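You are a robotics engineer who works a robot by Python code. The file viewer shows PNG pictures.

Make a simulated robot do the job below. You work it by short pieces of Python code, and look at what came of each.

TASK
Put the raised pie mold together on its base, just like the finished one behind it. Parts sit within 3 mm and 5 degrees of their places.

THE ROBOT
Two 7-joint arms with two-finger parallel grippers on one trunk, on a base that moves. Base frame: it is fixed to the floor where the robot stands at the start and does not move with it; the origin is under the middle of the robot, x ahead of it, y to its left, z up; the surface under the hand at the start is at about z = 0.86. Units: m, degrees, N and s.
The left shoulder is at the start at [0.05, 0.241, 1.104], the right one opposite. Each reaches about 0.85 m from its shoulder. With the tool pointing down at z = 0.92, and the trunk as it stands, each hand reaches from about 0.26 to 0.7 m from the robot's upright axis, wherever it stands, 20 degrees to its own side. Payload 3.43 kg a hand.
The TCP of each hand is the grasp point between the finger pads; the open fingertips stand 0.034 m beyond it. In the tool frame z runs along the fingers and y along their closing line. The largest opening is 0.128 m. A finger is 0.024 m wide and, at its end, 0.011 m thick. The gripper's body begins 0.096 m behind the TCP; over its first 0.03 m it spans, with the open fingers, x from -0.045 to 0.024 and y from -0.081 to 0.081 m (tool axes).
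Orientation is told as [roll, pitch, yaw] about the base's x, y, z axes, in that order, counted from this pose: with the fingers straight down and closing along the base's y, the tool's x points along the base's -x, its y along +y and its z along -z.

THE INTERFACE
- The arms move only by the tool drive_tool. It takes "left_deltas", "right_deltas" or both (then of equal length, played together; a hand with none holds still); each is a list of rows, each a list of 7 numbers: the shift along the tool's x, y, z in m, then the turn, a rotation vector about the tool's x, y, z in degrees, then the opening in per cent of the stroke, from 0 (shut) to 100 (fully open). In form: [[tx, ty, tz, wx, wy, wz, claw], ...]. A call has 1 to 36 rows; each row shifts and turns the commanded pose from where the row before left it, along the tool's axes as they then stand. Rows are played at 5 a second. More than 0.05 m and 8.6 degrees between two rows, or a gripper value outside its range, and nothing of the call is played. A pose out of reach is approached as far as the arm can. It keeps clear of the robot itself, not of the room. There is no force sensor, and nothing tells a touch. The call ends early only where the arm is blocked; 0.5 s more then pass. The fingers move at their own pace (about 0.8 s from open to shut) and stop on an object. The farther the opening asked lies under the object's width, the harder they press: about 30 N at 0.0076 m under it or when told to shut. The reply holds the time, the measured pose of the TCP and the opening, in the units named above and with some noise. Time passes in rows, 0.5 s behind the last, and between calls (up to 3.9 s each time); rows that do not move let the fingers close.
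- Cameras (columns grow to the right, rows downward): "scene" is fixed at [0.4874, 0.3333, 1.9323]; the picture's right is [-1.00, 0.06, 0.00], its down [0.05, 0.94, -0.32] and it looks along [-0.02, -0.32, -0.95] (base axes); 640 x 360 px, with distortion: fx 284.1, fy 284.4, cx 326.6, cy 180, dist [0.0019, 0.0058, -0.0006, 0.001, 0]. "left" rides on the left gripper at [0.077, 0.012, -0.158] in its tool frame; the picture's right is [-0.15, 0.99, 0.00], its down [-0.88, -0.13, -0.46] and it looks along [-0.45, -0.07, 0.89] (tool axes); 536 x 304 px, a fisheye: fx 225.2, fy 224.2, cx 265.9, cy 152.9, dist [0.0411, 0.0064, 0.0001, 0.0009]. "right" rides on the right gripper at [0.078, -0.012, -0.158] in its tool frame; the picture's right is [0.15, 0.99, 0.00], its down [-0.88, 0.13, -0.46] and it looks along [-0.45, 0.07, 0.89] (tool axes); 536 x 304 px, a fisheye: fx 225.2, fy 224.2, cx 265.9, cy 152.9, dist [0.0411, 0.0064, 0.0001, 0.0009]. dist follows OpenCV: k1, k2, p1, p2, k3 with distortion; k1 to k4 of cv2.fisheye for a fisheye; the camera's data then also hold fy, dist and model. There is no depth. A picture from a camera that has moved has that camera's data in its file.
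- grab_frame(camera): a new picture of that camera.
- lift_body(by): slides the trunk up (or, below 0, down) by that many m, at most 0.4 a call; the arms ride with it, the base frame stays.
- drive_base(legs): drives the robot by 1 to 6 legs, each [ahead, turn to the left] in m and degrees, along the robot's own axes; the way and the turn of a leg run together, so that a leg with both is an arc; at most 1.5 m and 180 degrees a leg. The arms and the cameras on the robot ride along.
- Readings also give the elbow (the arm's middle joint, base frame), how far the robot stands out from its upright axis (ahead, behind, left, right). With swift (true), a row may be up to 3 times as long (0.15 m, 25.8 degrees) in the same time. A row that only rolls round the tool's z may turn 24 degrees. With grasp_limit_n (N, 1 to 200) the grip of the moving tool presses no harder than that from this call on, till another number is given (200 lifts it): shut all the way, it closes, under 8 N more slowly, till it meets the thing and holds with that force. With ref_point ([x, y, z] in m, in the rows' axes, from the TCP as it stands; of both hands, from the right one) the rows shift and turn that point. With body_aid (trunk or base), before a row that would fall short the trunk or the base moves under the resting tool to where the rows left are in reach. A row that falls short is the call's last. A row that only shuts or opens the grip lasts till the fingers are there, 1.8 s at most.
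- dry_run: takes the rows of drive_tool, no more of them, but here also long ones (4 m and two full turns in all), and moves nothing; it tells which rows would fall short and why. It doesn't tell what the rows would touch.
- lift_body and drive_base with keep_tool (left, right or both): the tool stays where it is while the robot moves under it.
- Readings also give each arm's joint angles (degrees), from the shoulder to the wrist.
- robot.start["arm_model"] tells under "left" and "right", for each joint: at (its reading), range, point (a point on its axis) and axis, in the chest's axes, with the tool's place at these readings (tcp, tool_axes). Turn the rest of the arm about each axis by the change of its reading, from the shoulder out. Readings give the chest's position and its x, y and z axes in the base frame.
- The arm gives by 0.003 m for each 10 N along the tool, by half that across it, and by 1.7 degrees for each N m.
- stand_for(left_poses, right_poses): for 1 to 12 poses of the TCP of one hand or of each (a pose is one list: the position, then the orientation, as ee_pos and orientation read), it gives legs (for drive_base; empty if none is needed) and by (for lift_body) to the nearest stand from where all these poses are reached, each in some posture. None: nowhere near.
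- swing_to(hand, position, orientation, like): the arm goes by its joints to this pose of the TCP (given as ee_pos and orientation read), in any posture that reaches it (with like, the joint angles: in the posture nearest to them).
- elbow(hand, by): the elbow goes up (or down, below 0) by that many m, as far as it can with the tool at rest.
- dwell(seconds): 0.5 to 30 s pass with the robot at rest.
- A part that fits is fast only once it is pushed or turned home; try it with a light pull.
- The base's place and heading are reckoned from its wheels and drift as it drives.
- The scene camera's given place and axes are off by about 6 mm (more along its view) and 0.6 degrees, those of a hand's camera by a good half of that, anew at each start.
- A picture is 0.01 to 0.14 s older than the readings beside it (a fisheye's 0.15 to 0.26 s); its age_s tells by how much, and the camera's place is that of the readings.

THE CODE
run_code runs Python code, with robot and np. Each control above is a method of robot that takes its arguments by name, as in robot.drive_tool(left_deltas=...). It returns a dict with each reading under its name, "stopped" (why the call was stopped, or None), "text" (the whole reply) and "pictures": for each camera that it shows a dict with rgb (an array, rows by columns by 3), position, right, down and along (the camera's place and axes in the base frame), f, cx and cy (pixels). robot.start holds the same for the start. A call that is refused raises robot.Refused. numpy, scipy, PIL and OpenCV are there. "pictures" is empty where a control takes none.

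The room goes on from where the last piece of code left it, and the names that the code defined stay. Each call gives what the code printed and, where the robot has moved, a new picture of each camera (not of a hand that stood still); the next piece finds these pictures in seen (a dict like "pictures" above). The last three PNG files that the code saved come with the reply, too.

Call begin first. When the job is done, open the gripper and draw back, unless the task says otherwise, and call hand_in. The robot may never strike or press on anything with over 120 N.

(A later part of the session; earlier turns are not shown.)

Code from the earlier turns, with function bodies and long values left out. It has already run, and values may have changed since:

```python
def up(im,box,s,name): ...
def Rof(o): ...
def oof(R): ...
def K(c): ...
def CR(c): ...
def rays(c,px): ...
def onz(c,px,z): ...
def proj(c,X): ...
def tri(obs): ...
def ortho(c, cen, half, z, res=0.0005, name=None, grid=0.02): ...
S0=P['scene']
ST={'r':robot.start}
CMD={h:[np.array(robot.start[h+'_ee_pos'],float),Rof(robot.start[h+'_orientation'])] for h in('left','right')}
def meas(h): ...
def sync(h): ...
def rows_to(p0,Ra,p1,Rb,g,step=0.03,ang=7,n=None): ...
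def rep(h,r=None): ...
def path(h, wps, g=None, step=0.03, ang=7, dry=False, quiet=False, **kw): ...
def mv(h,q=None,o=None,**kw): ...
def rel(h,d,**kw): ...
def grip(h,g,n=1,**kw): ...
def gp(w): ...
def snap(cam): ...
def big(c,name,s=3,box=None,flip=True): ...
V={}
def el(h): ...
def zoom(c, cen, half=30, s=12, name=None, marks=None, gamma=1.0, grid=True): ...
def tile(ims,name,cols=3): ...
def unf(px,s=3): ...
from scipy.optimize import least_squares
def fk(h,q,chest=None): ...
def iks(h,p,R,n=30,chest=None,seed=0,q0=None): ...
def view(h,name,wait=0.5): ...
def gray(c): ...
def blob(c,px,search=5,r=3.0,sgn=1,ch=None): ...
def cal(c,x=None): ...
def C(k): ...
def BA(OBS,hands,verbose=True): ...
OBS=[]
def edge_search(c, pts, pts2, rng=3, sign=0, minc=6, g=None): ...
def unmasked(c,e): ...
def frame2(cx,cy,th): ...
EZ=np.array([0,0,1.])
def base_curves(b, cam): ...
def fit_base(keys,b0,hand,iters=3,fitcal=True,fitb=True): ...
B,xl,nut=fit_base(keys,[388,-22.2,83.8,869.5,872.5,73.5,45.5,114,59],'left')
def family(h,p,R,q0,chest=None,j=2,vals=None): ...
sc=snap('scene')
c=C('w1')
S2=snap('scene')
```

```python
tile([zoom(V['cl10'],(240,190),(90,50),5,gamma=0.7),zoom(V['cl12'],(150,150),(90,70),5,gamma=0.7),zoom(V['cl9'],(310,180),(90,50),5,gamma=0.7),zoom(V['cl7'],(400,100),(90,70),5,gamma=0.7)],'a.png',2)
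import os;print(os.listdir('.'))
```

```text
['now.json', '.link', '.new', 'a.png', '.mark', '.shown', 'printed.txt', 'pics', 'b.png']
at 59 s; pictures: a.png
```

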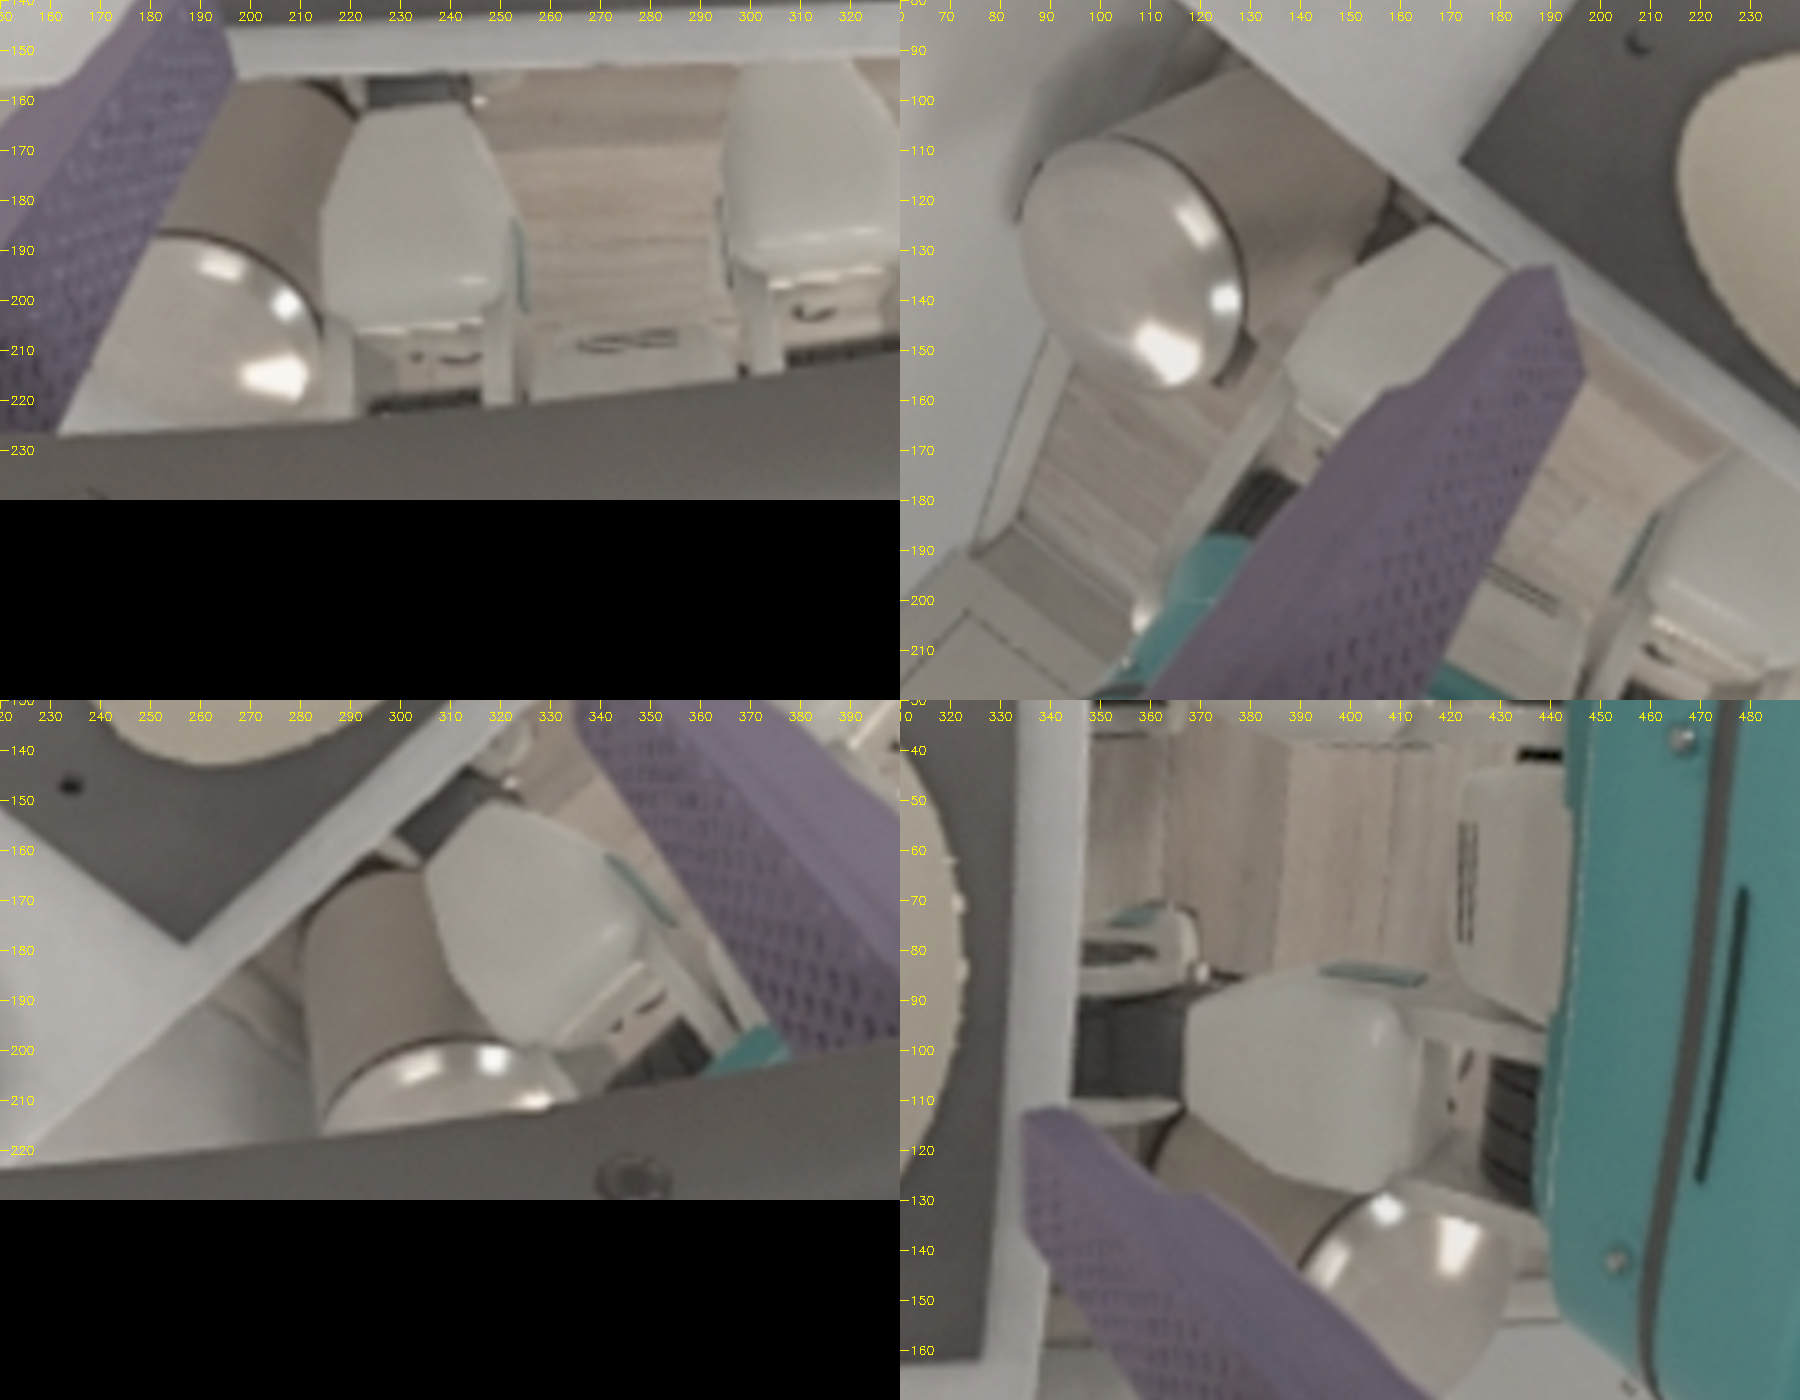

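```python
mv('right',[0.35,-0.40,1.13],[0,0,0]);mv('left',[0.42,0.03,1.12],[0,0,20])
def drive(legs):
    r=robot.drive_base(legs=legs);ST['r']=r;print(r['text'])
    r=robot.dwell(seconds=1.0);ST['r']=r
    sync('left');sync('right');return r
drive([[-0.085,45],[-0.085,-45]]);
```

```text
right t 60.3 pos [0.3517, -0.3995, 1.1332] ori [0.0, 0.0, 0.0] gap 0.1282 err mm [1.7 0.5 3.2] stopped None
left t 61.3 pos [0.423, 0.0292, 1.119] ori [-0.2, 0.0, 20.0] gap 0.1276 err mm [ 3.  -0.8 -1. ] stopped None
time: 67.1
left_ee_pos: [0.3261, 0.1905, 1.1194]
left_orientation: [-0.1, -0.1, 44.6]
left_finger_gap: 0.1276
left_joint angles: [131.0, 13.0, -99.9, 79.1, -51.0, 97.7, -94.7]
left_elbow: [0.0916, 0.3719, 1.3017]
right_ee_pos: [0.4401, -0.2253, 1.1315]
right_orientation: [0.0, -0.1, 24.6]
right_finger_gap: 0.1282
right_joint angles: [-0.7, 127.5, 21.4, 98.0, 130.8, -100.9, 19.6]
right_elbow: [0.2203, -0.4207, 1.2964]
trunk travel left (down, up): [-0.275, 0.126]
robot x, y, heading: [-0.0425, -0.0104, 24.4]
stands out: [0.469, 0.28, 0.356, 0.554]
chest position: [-0.0448, -0.0093, 1.1035]
chest axes: [[0.9097, 0.4153, 0.0], [-0.4153, 0.9097, 0.0], [0.0, 0.0, 1.0]]
stopped in leg 1: the robot was blocked (the scanner: something stands in an arm's way); the commanded pose is now the measured one
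at 68 s; pictures: scene, right, left
```

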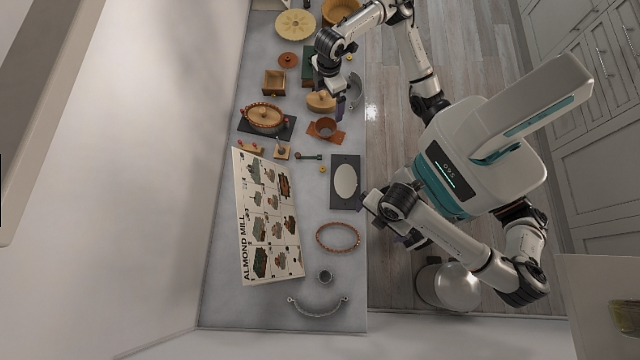

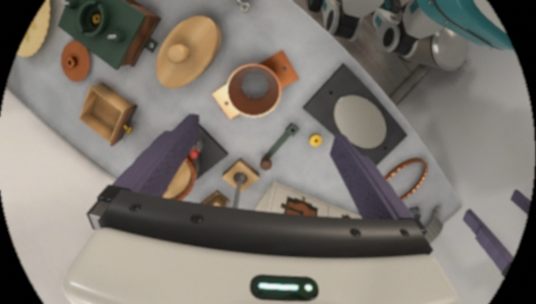

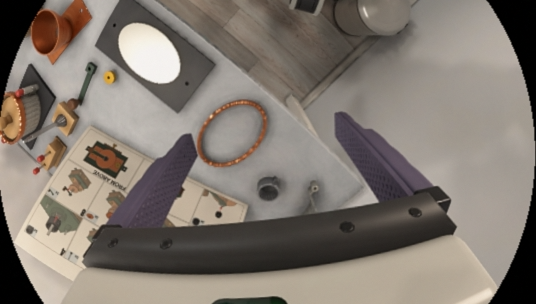

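```python
drive([[-0.03,-24.4]])
print(CMD)
mv('right',[0.36,-0.22,1.15],[0,-65,105],dry=True)
```

```text
time: 70.1
left_ee_pos: [0.3489, 0.0197, 1.1194]
left_orientation: [-0.1, -0.1, 20.9]
left_finger_gap: 0.1276
left_joint angles: [130.9, 13.0, -99.9, 79.1, -51.1, 97.7, -94.7]
left_elbow: [0.2072, 0.2814, 1.3024]
right_ee_pos: [0.2844, -0.41, 1.1325]
right_orientation: [0.0, 0.0, 0.9]
right_finger_gap: 0.1282
right_joint angles: [-0.7, 127.5, 21.4, 98.0, 130.8, -100.9, 19.6]
right_elbow: [0.0045, -0.4987, 1.2988]
trunk travel left (down, up): [-0.275, 0.126]
robot x, y, heading: [-0.0729, -0.0166, 1.0]
stands out: [0.47, 0.28, 0.356, 0.554]
chest position: [-0.0748, -0.0152, 1.1036]
chest axes: [[0.9999, 0.0148, 0.0], [-0.0148, 0.9999, 0.0001], [0.0, -0.0001, 1.0]]
{'left': [array([0.3488, 0.0197, 1.1194]), array([[-0.9342, -0.3567,  0.0023],
       [-0.3567,  0.9342, -0.001 ],
       [-0.0017, -0.0017, -1.    ]])], 'right': [array([ 0.2842, -0.4101,  1.1325]), array([[-0.9999, -0.0157,  0.    ],
       [-0.0157,  0.9999,  0.    ],
       [ 0.    ,  0.    , -1.    ]])]}
every row is in reach
at 71 s; pictures: scene, right, left
```

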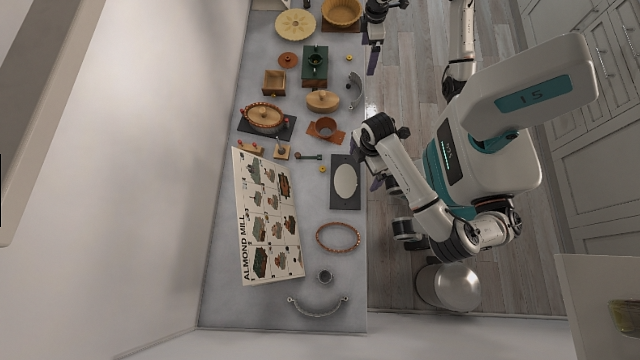

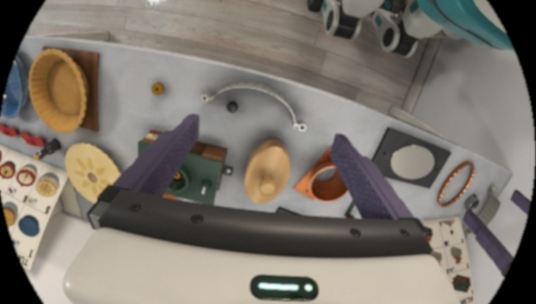

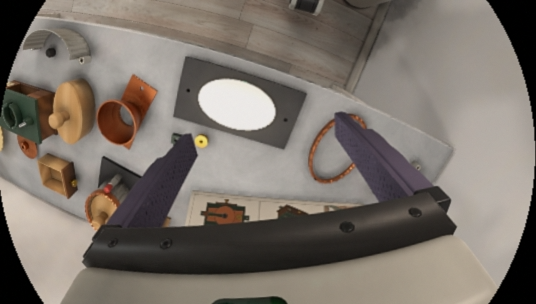

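```python
mv('left',[0.47,0.08,1.06],[0,0,20]);el('left')
mv('right',[0.36,-0.22,1.15],[0,-65,105]);el('right')
c=view('right','s1');big(c,'a.png')
```

```text
left t 72.5 pos [0.4708, 0.079, 1.0586] ori [0.0, 0.3, 20.2] gap 0.1276 err mm [ 0.8 -1.  -1.4] stopped None
  elbow [0.2449, 0.2734, 1.248] q [119.3, 11.3, -106.7, 58.0, -60.1, 97.0, -116.4] out [0.594, 0.28, 0.355, 0.554] chest [-0.0738, -0.0169, 1.1039]
right t 76.3 pos [0.3581, -0.2184, 1.1488] ori [-0.6, -65.2, 105.8] gap 0.1282 err mm [-1.9  1.6 -1.2] stopped None
  elbow [0.1395, -0.5151, 1.1709] q [-64.6, 119.4, 80.4, 81.3, 164.8, -90.1, -74.6] out [0.593, 0.28, 0.355, 0.562] chest [-0.073, -0.0166, 1.1013]
at 77 s; pictures: scene, right, left, a.png
```

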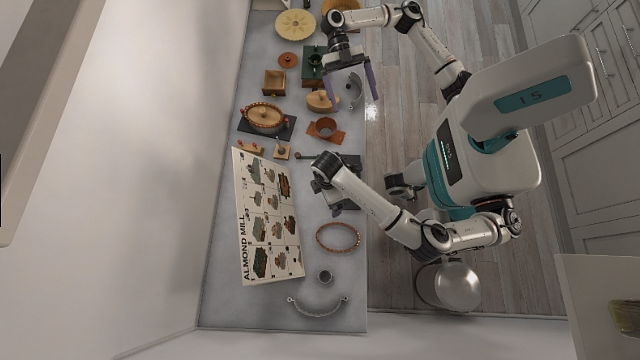

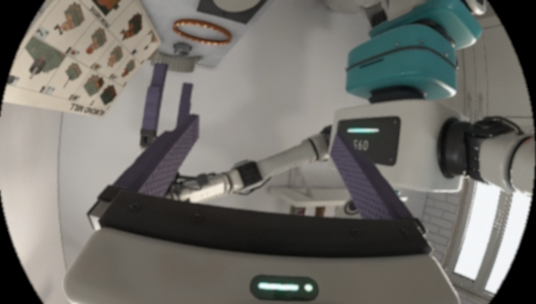

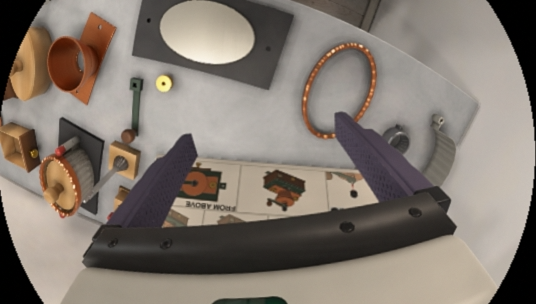

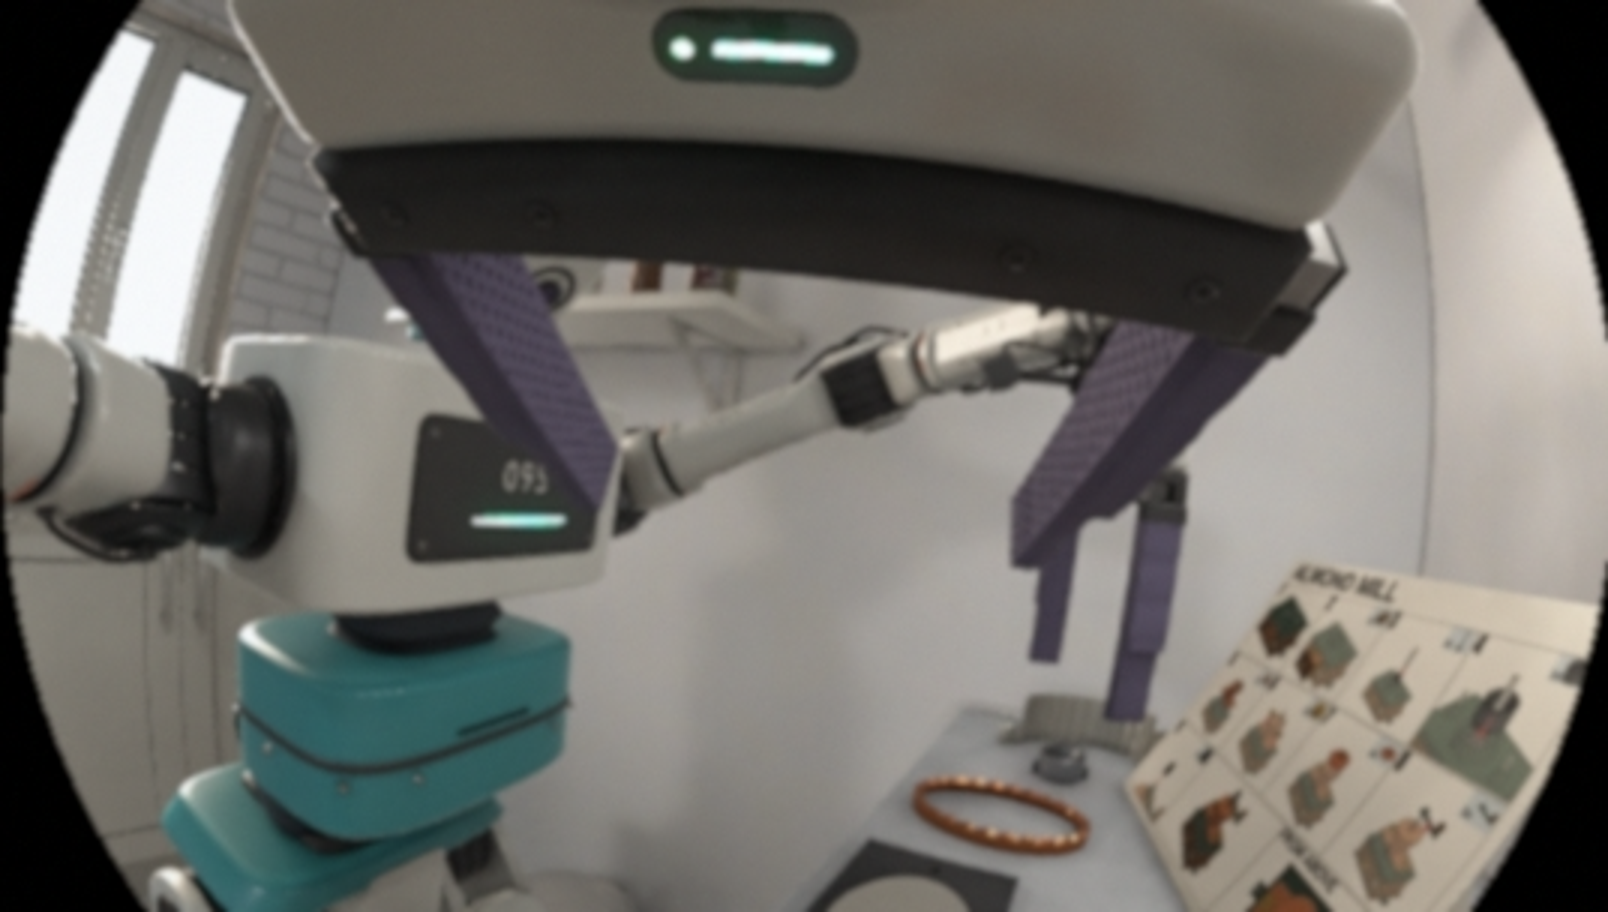

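```python
c=C('s1')
zoom(c,(300,190),(45,30),12,'a.png')
print(tri([(c,unf((722,296))),(S0,(555,254))]))
def onwall(c,px):
    d=rays(c,px)[0];p=c['position'];t=(0.562-0.1*p[0]-p[1])/(d[1]+0.1*d[0]);return p+t*d
for px in[(803,343),(738,405),(738,355)]: print(onwall(c,unf(px)))
d=rays(c,unf((675,322)))[0];p=c['position'];print([p+d*(y-p[1])/d[1] for y in(0.33,0.36,0.4)])
```

```text
(array([0.0363, 0.3168, 1.3469]), [array([0.9, 0.8]), array([-2. ,  1.3])])
[0.0618 0.5558 1.3421]
[-0.0348  0.5655  1.2389]
[-0.0481  0.5668  1.3185]
[array([-0.0269,  0.33  ,  1.3124]), array([-0.0454,  0.36  ,  1.3194]), array([-0.0701,  0.4   ,  1.3287])]
at 77 s; pictures: a.png
```

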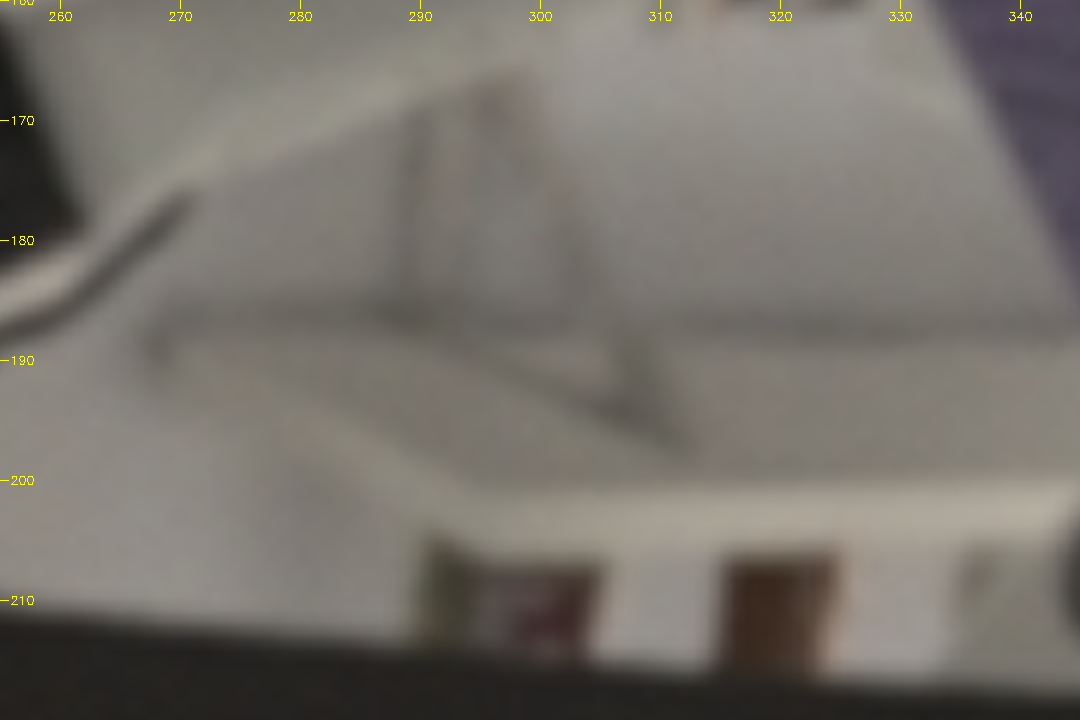

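```python
mv('right',[0.36,-0.36,1.12],[0,0,0]);el('right')
r=robot.elbow(hand='left',by=-0.05);ST['r']=r;el('left')
drive([[-0.10,0]]);
```

```text
right t 80.5 pos [0.3588, -0.3599, 1.1185] ori [-0.2, 0.0, 0.1] gap 0.1282 err mm [-1.2  0.1 -1.5] stopped None
  elbow [0.1022, -0.4851, 1.2712] q [-32.2, 128.1, 54.2, 88.2, 121.9, -104.2, 30.0] out [0.593, 0.28, 0.356, 0.546] chest [-0.0716, -0.0159, 1.1046]
  elbow [0.2625, 0.276, 1.2007] q [108.1, 12.4, -83.5, 58.0, -79.8, 107.8, -112.7] out [0.594, 0.28, 0.355, 0.546] chest [-0.074, -0.0167, 1.1017]
time: 84.0
left_ee_pos: [0.4611, 0.0788, 1.0587]
left_orientation: [0.0, 0.1, 19.6]
left_finger_gap: 0.1276
left_joint angles: [108.2, 12.3, -83.7, 58.0, -79.7, 107.8, -112.7]
left_elbow: [0.2535, 0.2755, 1.1972]
right_ee_pos: [0.3497, -0.3605, 1.1202]
right_orientation: [-0.1, -0.1, 0.3]
right_finger_gap: 0.1282
right_joint angles: [-32.0, 128.3, 54.3, 87.7, 122.1, -104.6, 29.7]
right_elbow: [0.0904, -0.4885, 1.2698]
trunk travel left (down, up): [-0.274, 0.128]
robot x, y, heading: [-0.0842, -0.015, 0.5]
stands out: [0.593, 0.28, 0.354, 0.546]
chest position: [-0.0821, -0.0167, 1.102]
chest axes: [[0.9999, 0.0146, 0.0], [-0.0146, 0.9999, 0.0], [0.0, 0.0, 1.0]]
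stopped in leg 1: the robot was blocked (the scanner: something stands in the base's way); the commanded pose is now the measured one
at 85 s; pictures: scene, right, left
```

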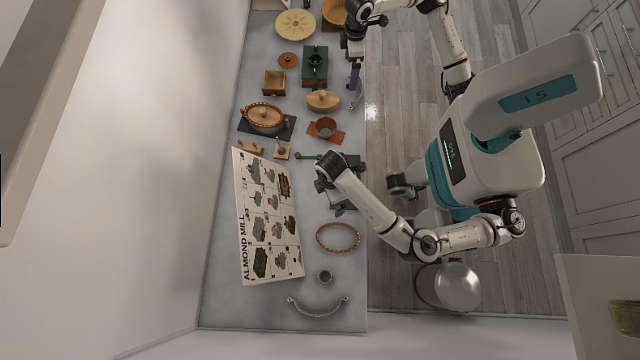

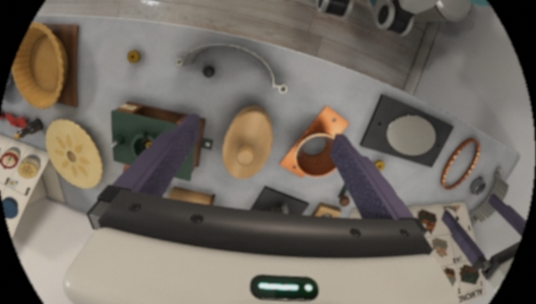

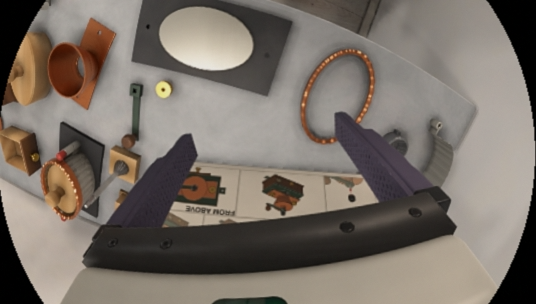

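```python
mv('left',[0.44,-0.05,1.06],[0,0,10]);el('left')
if ST['r']['left_elbow'][2]>1.2:
    r=robot.elbow(hand='left',by=1.19-ST['r']['left_elbow'][2]);ST['r']=r;el('left')
drive([[0,28],[-0.10,0],[0,-28]]);
```

```text
left t 86.5 pos [0.4379, -0.0492, 1.0601] ori [-0.2, 0.2, 10.3] gap 0.1276 err mm [-2.1  0.8  0.1] stopped None
  elbow [0.2491, 0.1707, 1.2112] q [110.1, -7.4, -84.8, 43.8, -77.4, 105.8, -116.5] out [0.568, 0.28, 0.298, 0.546] chest [-0.0821, -0.0166, 1.1022]
  elbow [0.2553, 0.1652, 1.1934] q [107.2, -7.9, -76.9, 43.6, -85.3, 109.3, -116.1] out [0.568, 0.28, 0.298, 0.545] chest [-0.0829, -0.0171, 1.1007]
time: 91.3
left_ee_pos: [0.3502, -0.1011, 1.06]
left_orientation: [0.1, -0.2, 9.7]
left_finger_gap: 0.1276
left_joint angles: [107.4, -8.3, -77.2, 43.3, -85.4, 109.4, -116.6]
left_elbow: [0.1709, 0.1143, 1.1971]
right_ee_pos: [0.26, -0.4111, 1.1204]
right_orientation: [-0.1, -0.1, 0.0]
right_finger_gap: 0.1282
right_joint angles: [-31.8, 128.5, 54.3, 87.4, 122.3, -104.9, 29.6]
right_elbow: [0.0015, -0.535, 1.2695]
trunk travel left (down, up): [-0.271, 0.13]
robot x, y, heading: [-0.1702, -0.0639, 0.3]
stands out: [0.568, 0.28, 0.299, 0.545]
chest position: [-0.1713, -0.0647, 1.1001]
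chest axes: [[1.0, 0.0089, -0.0001], [-0.0089, 1.0, -0.0003], [0.0001, 0.0003, 1.0]]
at 92 s; pictures: scene, right, left
```

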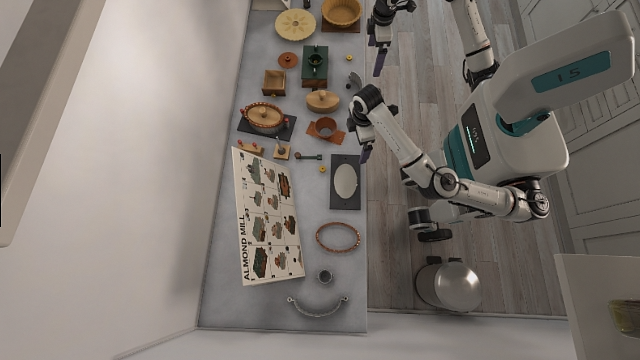

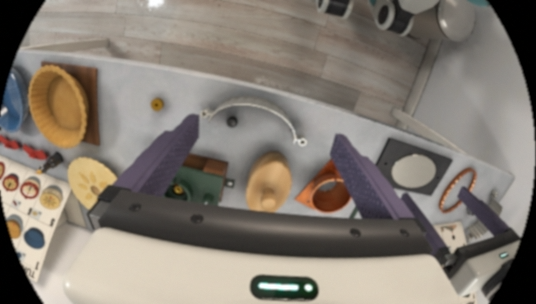

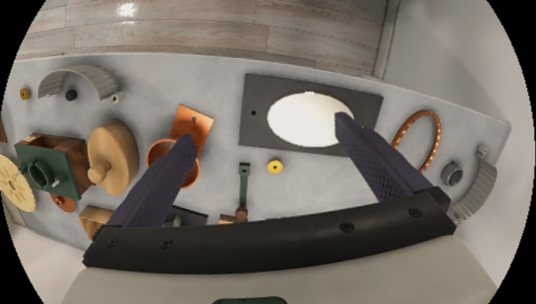

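```python
OBS0=OBS;OBS=[]
def locate(keys,b0,free=(0,1,2),rng0=6,iters=4,extra_mask=None,show=None):
    b=np.array(b0,float);free=list(free)
    for it in range(iters):
        E=[]
        for k in keys:
            c=C(k);L=[]
            for j,(X,N,sg) in enumerate(base_curves(b,c)):
                e,n,ok=edge_search(c,proj(c,X),proj(c,X+N*.002),rng0 if it==0 else (3 if it==1 else 2),sg)
                d=X-c['position'];d/=np.linalg.norm(d,axis=1)[:,None]
                ok&=unmasked(c,e)&((d*N).sum(1)>-0.03)
                if extra_mask: ok&=extra_mask(k,j,X,e)
                L.append((e,n,ok))
            E.append((c,L))
        def res(z):
            bb=b.copy();bb[free]=z[:len(free)]
            if len(z)>len(free): bb[3:5]+=z[-1]
            cur=base_curves(bb,None)
            return np.concatenate([((proj(c,X[ok])-e[ok])*n[ok]).sum(1) for c,L in E for (X,N,sg),(e,n,ok) in zip(cur,L) if ok.any()])
        s=least_squares(res,b[free],loss='soft_l1',f_scale=0.4);b[free]=s.x
    print(keys,np.round(b[:5],2),'rms',np.sqrt(np.mean(s.fun**2)).round(2),'n',len(s.fun))
    if show:
        c=C(keys[0]);m=np.vstack([proj(c,X) for X,N,sg in base_curves(b,c)]);zoom(c,m.mean(0),(130,90),5,show,marks=m)
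    return b
mv('left',[0.40,-0.02,1.0],[0,0,0]);el('left');view('left','a1')
mv('left',[0.41,0.02,1.0],[0,-10,30]);el('left');view('left','a2')
mv('left',[0.42,0.12,1.0],[0,-15,20]);el('left');view('left','a3')
B0=B.copy()
for k in('a1','a2','a3'): locate([k],B0)
B=locate(['a1','a2','a3'],B0,show='a.png')
```

```text
left t 93.6 pos [0.3991, -0.0182, 1.0] ori [0.0, 0.0, 0.1] gap 0.1276 err mm [-0.9  1.8  0. ] stopped None
  elbow [0.1813, 0.1732, 1.1646] q [101.8, 2.8, -82.9, 47.5, -86.3, 103.5, -134.5] out [0.619, 0.28, 0.304, 0.545] chest [-0.1704, -0.0653, 1.0987]
left t 95.5 pos [0.4096, 0.0213, 1.0009] ori [-0.1, -9.9, 29.9] gap 0.1276 err mm [-0.4  1.3  0.9] stopped None
  elbow [0.1773, 0.2198, 1.1668] q [102.9, 10.9, -85.8, 61.6, -91.8, 100.1, -100.4] out [0.633, 0.28, 0.345, 0.544] chest [-0.1704, -0.0651, 1.0987]
left t 97.2 pos [0.4194, 0.1197, 1.0016] ori [-0.1, -15.3, 19.9] gap 0.1276 err mm [-0.6 -0.3  1.6] stopped None
  elbow [0.1538, 0.3068, 1.1671] q [103.1, 27.9, -87.4, 75.7, -94.9, 95.3, -113.6] out [0.635, 0.28, 0.432, 0.546] chest [-0.1706, -0.0651, 1.1007]
['a1'] [388.96 -22.35  84.07 869.05 873.83] rms 0.15 n 150
['a2'] [389.02 -20.83  84.03 869.05 873.83] rms 0.13 n 126
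['a3'] [390.32 -20.75  84.07 869.05 873.83] rms 0.13 n 116
['a1', 'a2', 'a3'] [389.3  -21.14  84.1  869.05 873.83] rms 0.52 n 392
at 98 s; pictures: scene, left, a.png
```

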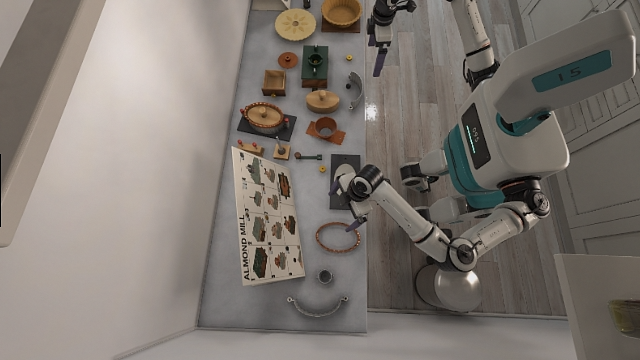

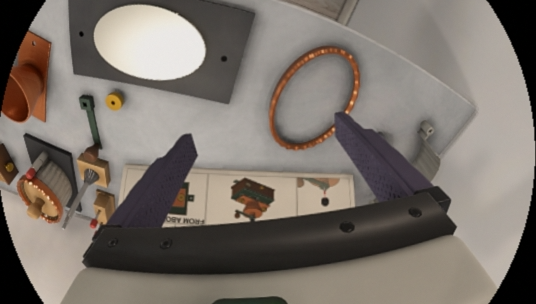

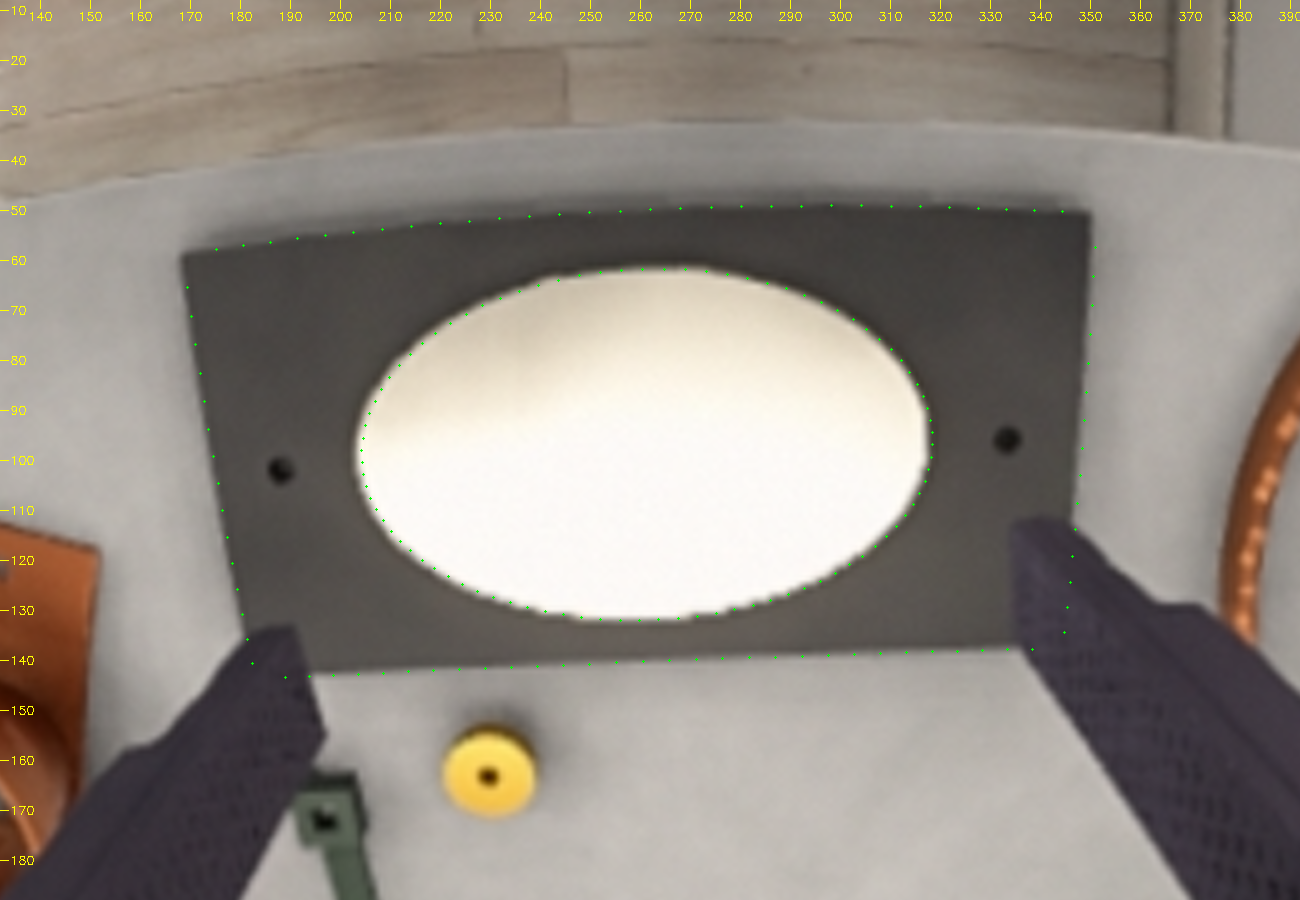

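```python
def safeL():
    r=ST['r'];e=r['left_elbow'];ok=(e[1]+0.075<0.562-0.1*e[0]-0.015) and not (e[2]>1.225 and e[0]<0.16 and e[1]>0.22)
    if not ok: print('ELBOW WARNING',e)
    return ok
for i,(p,o) in enumerate([([0.44,0.22,1.0],[0,-25,37]),([0.45,0.31,0.99],[0,-25,45]),([0.46,0.37,0.99],[0,-25,37])]):
    mv('left',p,o);el('left');view('left','wl%d'%i)
    if not safeL(): break
tile([zoom(V[k],proj(C(k),[0.51,0.42,0.89])[0],(90,60),5) for k in V if k.startswith('wl')],'a.png',2)
```

```text
left t 98.9 pos [0.4392, 0.2205, 0.9999] ori [-0.1, -24.9, 37.2] gap 0.1276 err mm [-0.8  0.5 -0.1] stopped None
  elbow [0.127, 0.3463, 1.1653] q [103.8, 36.4, -91.2, 78.9, -104.9, 93.8, -102.9] out [0.678, 0.28, 0.472, 0.546] chest [-0.1705, -0.065, 1.1006]
left t 100.6 pos [0.4491, 0.3117, 0.9926] ori [0.1, -24.9, 44.9] gap 0.1276 err mm [-0.9  1.7  2.6] stopped None
  elbow [0.115, 0.3713, 1.1557] q [102.9, 42.0, -92.1, 71.8, -106.8, 92.1, -107.6] out [0.694, 0.28, 0.495, 0.546] chest [-0.1705, -0.065, 1.1006]
left t 102.1 pos [0.4584, 0.3715, 0.9901] ori [-0.2, -25.1, 36.9] gap 0.1276 err mm [-1.6  1.5  0.1] stopped None
  elbow [0.0927, 0.3922, 1.1484] q [102.2, 47.4, -91.3, 67.4, -106.1, 86.1, -124.3] out [0.698, 0.28, 0.515, 0.546] chest [-0.1705, -0.0651, 1.1006]
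at 103 s; pictures: scene, left, a.png
```

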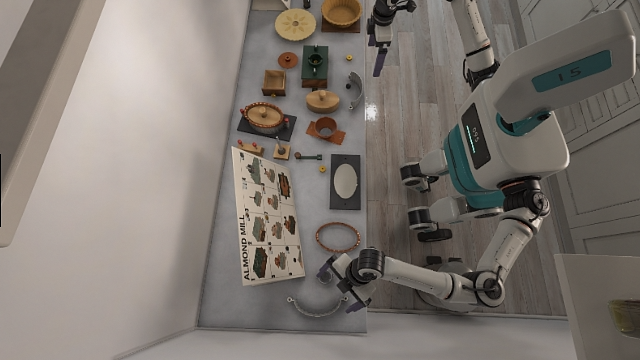

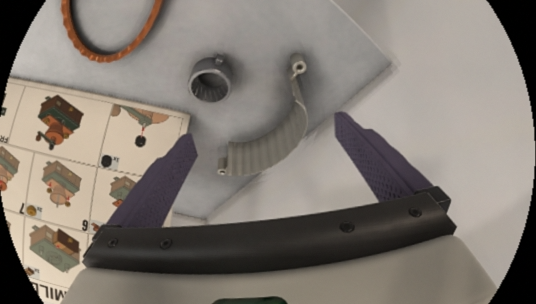

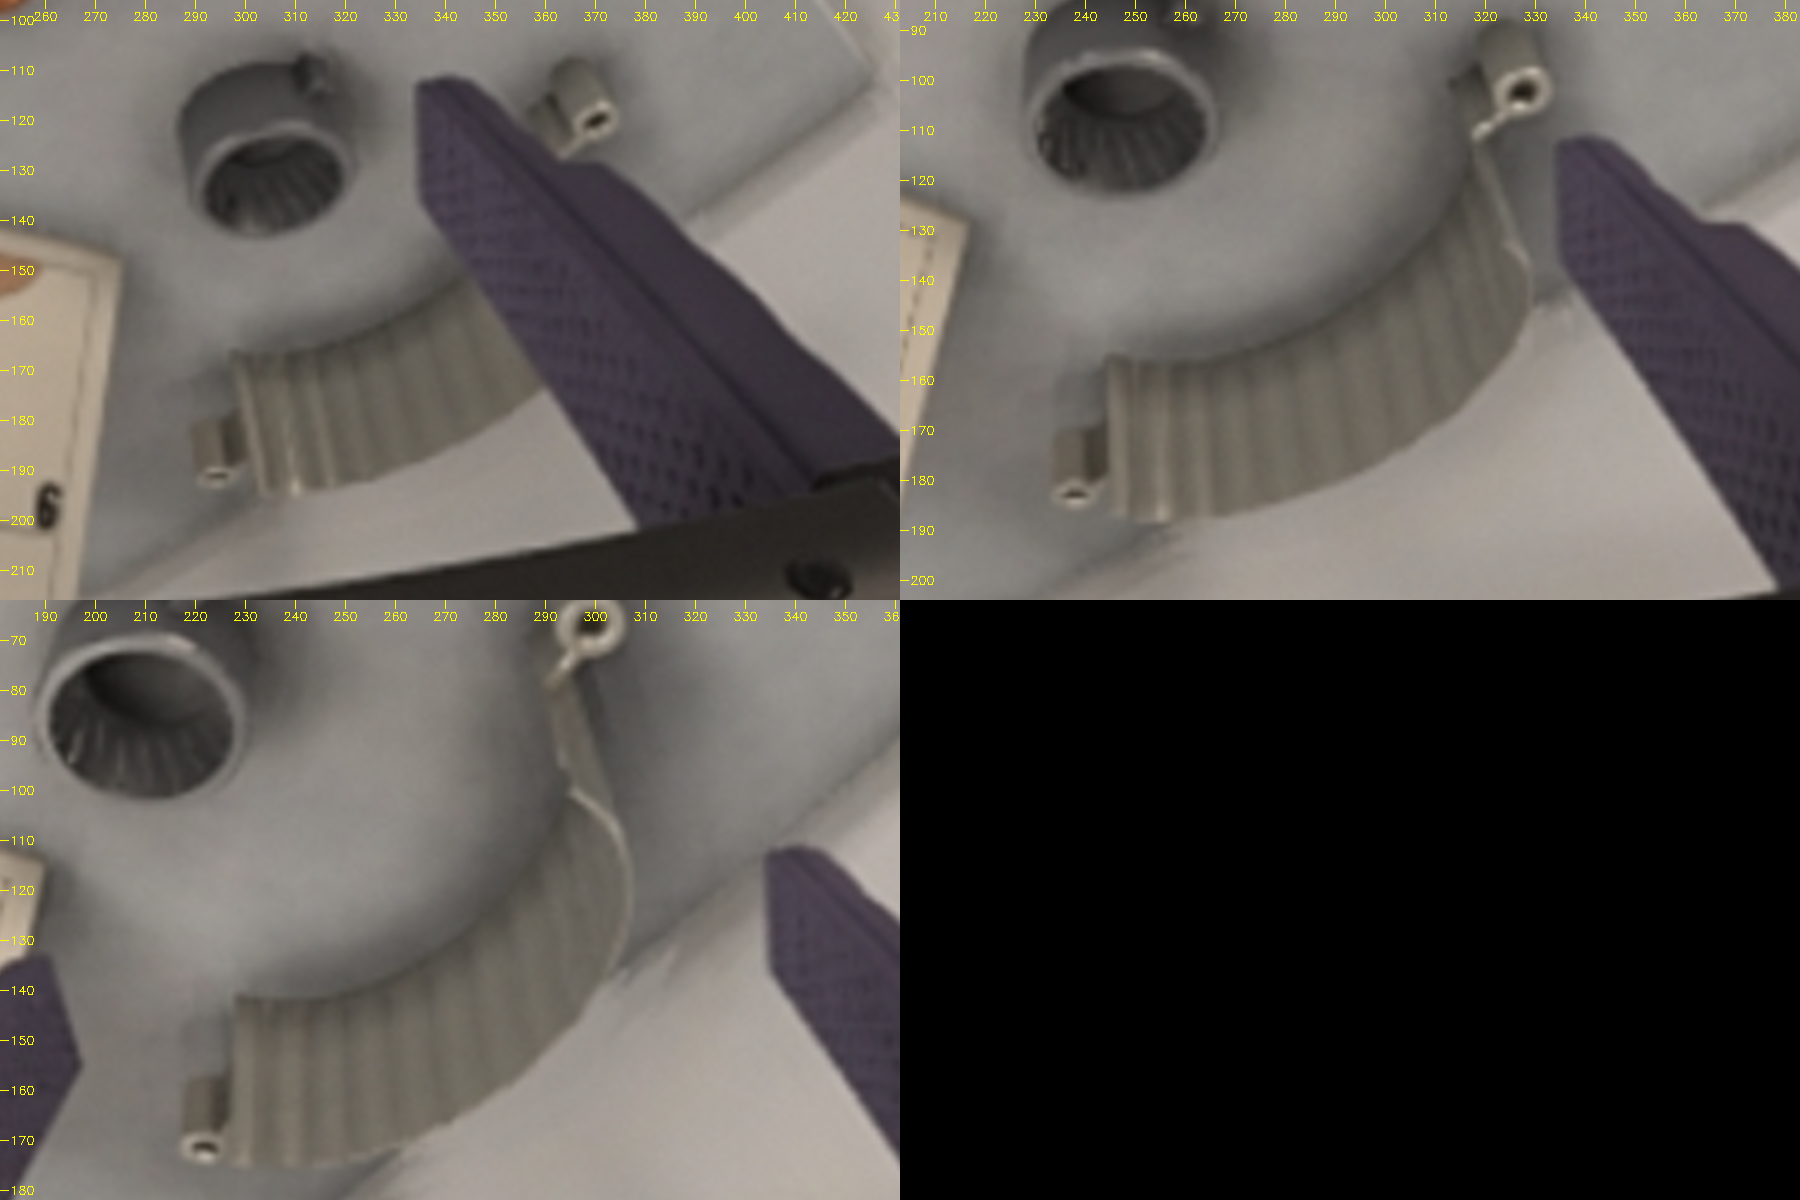

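```python
def tb(lst,r=2.2):
    o=[]
    for k,p in lst:
        q,s=blob(V[k],p,2,r);o.append((C(k),q if q is not None else p))
    return tri(o)
lo=tb([('wl0',(370.2,119.6)),('wl1',(327.5,102.2)),('wl2',(299,67))],2.6);hi=tb([('wl0',(294.4,191)),('wl1',(238,182.7)),('wl2',(222,171.4))],1.6)
print(lo,hi,np.linalg.norm((lo[0]-hi[0])[:2]))
print(tri([(C('wl0'),(297.6,166.2)),(C('wl1'),(244.3,155)),(C('wl2'),(228.2,141.3))]))
print(tri([(C('wl0'),(302.5,194.5)),(C('wl1'),(245.3,187)),(C('wl2'),(227.5,175))]))
print(tri([(C('wl1'),(324.5,133)),(C('wl2'),(295,100))]))
WP=dict(a=75.,b=48.,H=60.,zl=21.,zh=44.,ro=7.,kd=95.)
def wall_pts(pose,wp=WP,n=60):
    # pose: cx,cy (mm), th, z0(mm)
    o,u,v=frame2(pose[0]/1e3,pose[1]/1e3,pose[2]);o=o+EZ*pose[3]/1e3
    t=np.linspace(0.03,np.pi-0.03,n);E=np.outer(-wp['a']*np.cos(t),u)/1e3+np.outer(wp['b']*np.sin(t),v)/1e3
    s=np.linspace(0,2*np.pi,17);Cc=(np.outer(np.cos(s),u)+np.outer(np.sin(s),v))/1e3
    kl=o-u*wp['kd']/1e3+EZ*wp['zl']/1e3;kh=o+u*wp['kd']/1e3+EZ*wp['zh']/1e3
    return dict(bot=o+E,top=o+E+EZ*wp['H']/1e3,kl=kl,kh=kh,cl=kl+Cc*wp['ro'],ch=kh+Cc*wp['ro'])
def allpts(d): return np.vstack([np.reshape(x,(-1,3)) for x in d.values()])
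m=(lo[0]+hi[0])/2;d=hi[0]-lo[0]
PL=[m[0]*1e3,m[1]*1e3,np.degrees(np.arctan2(d[1],d[0])),861];print(PL)
tile([zoom(V[k],proj(C(k),[0.50,0.41,0.89])[0],(65,70),7,marks=proj(C(k),allpts(wall_pts(PL)))) for k in('wl1','wl2')],'a.png',2)
```

```text
(array([0.4294, 0.4093, 0.8821]), [array([0.1, 0. ]), array([ 0. , -0.3]), array([-0.1,  0.2])]) (array([0.6181, 0.3958, 0.9073]), [array([-0.3,  0.4]), array([ 0.5, -0.4]), array([-0.2, -0. ])]) 0.18918461118716368
(array([0.5994, 0.3971, 0.8612]), [array([-0.3,  0.4]), array([ 0.5, -0.3]), array([-0.1, -0.1])])
(array([0.6023, 0.3994, 0.9221]), [array([-0.3,  0.6]), array([ 0.4, -0.4]), array([-0.1, -0.3])])
(array([0.4468, 0.4071, 0.9241]), [array([ 0.3, -0.5]), array([-0.3,  0.6])])
[np.float64(523.797066031463), np.float64(402.54875969369175), np.float64(-4.082178282008559), 861]
at 103 s; pictures: a.png
```

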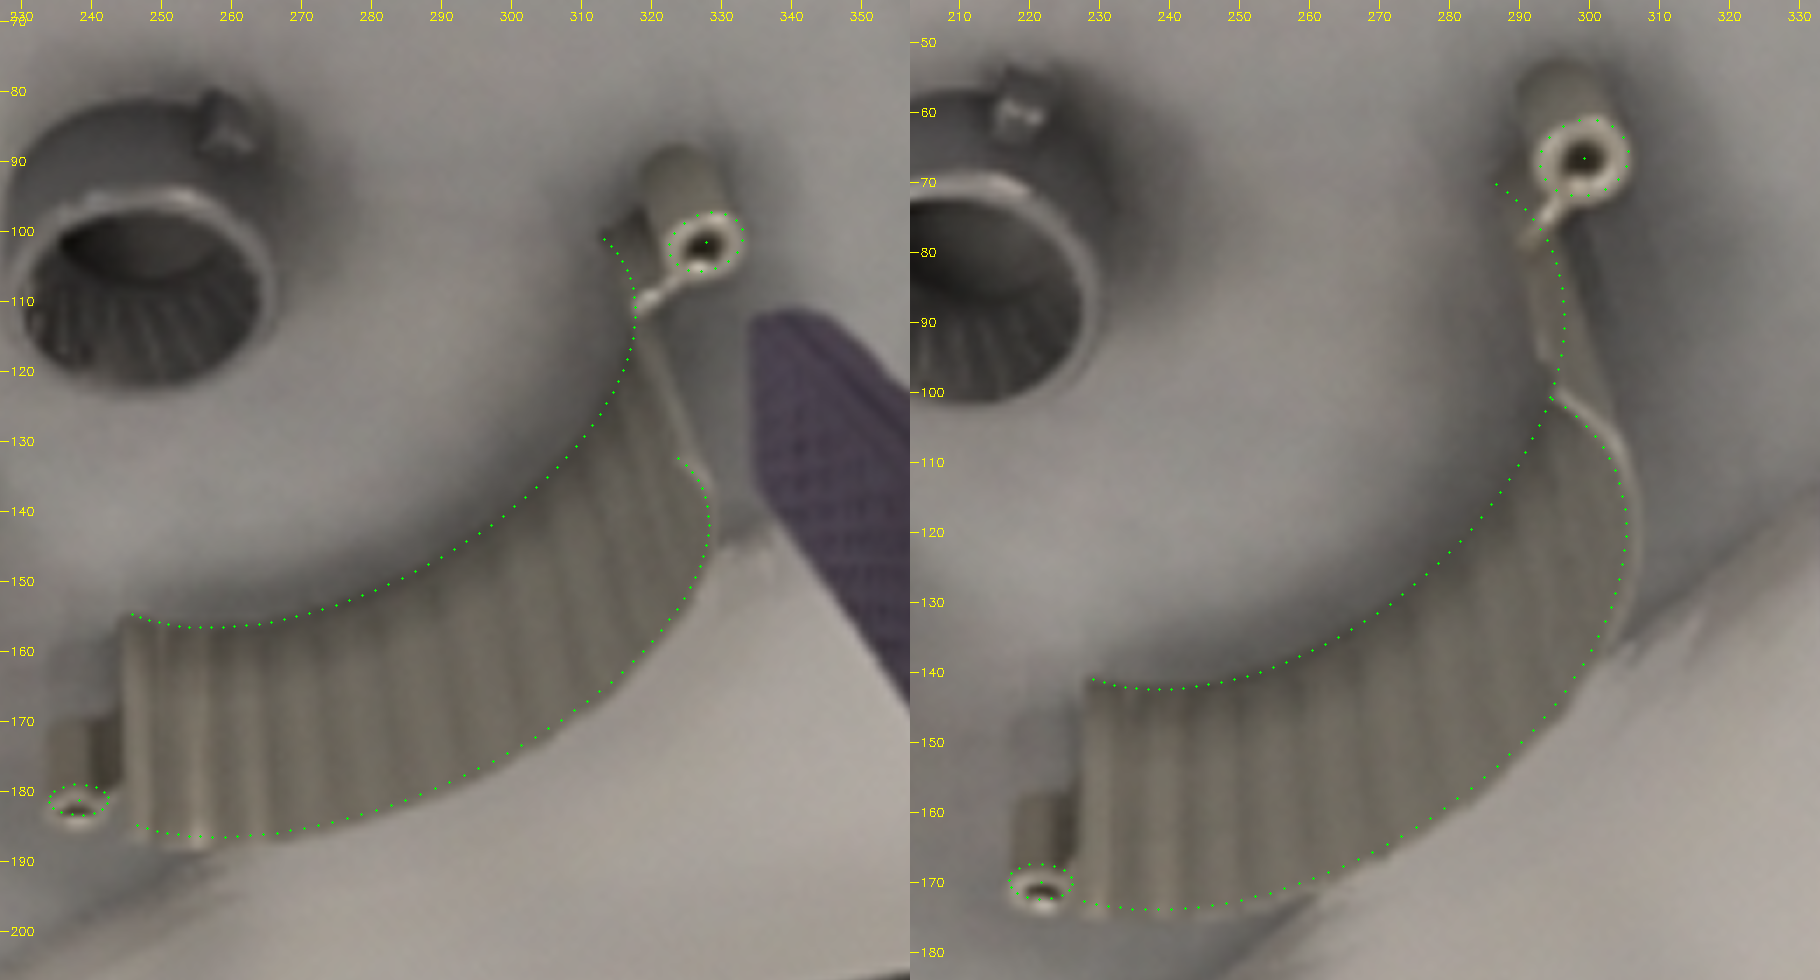

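```python
WP.update(H=62.,zl=21.5,zh=46.)
def wall_grasp(pose,tdeg,pitch,ztcp,flip=False,inset=1.7):
    o,u,v=frame2(pose[0]/1e3,pose[1]/1e3,pose[2]);t=np.radians(tdeg);a,b=.076,.049
    G=o-a*np.cos(t)*u+b*np.sin(t)*v;n=-np.cos(t)/a*u+np.sin(t)/b*v;n/=np.linalg.norm(n)
    psi=np.degrees(np.arctan2(n[1],n[0]))-90+(180 if flip else 0)
    R=Rof([0,pitch,psi]);G=G-n*inset/1e3
    ztip=ztcp+0.034*R[2,2];zc=(ztip+pose[3]/1e3+0.062)/2
    s=(zc-ztcp)/R[2,2]
    p=G-s*R[:,2];p[2]=ztcp
    return p,R,psi
pg,Rg,psi=wall_grasp(PL,35,-25,0.916);print(pg,psi)
grip('left',gp(0.030))
mv('left',pg+[0,0,0.06],Rg,step=0.015);el('left');safeL()
c=view('left','wl3')
corners=np.array([pg+[0,0,.06]+Rg@np.array([x,y,z]) for x in(-.045,.024) for y in(-.081,.081) for z in(-.096,-.126)]);print((0.562-0.1*corners[:,0]-corners[:,1]).min())
tips=np.array([CMD['left'][0]+CMD['left'][1]@np.array([x,y,0.034]) for x in(-.012,.012) for y in(-.015,.015)])
zoom(C('wl3'),(270,120),(80,80),6,'a.png',marks=proj(C('wl3'),np.vstack([allpts(wall_pts(PL)),tips])));
```

```text
[0.4604 0.4302 0.916 ] 38.556061233660955
left t 104.1 pos [0.4596, 0.3724, 0.9906] ori [0.0, -25.2, 37.0] gap 0.0302 err mm [-0.4  2.4  0.6] stopped None
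left t 105.5 pos [0.4586, 0.4314, 0.976] ori [0.1, -24.8, 38.2] gap 0.0302 err mm [-1.8  1.2  0. ] stopped None
  elbow [0.0868, 0.4011, 1.1414] q [100.5, 49.8, -91.2, 60.2, -106.0, 82.8, -131.9] out [0.67, 0.28, 0.531, 0.546] chest [-0.1705, -0.0649, 1.1006]
0.027291455826191635
at 106 s; pictures: scene, left, a.png
```

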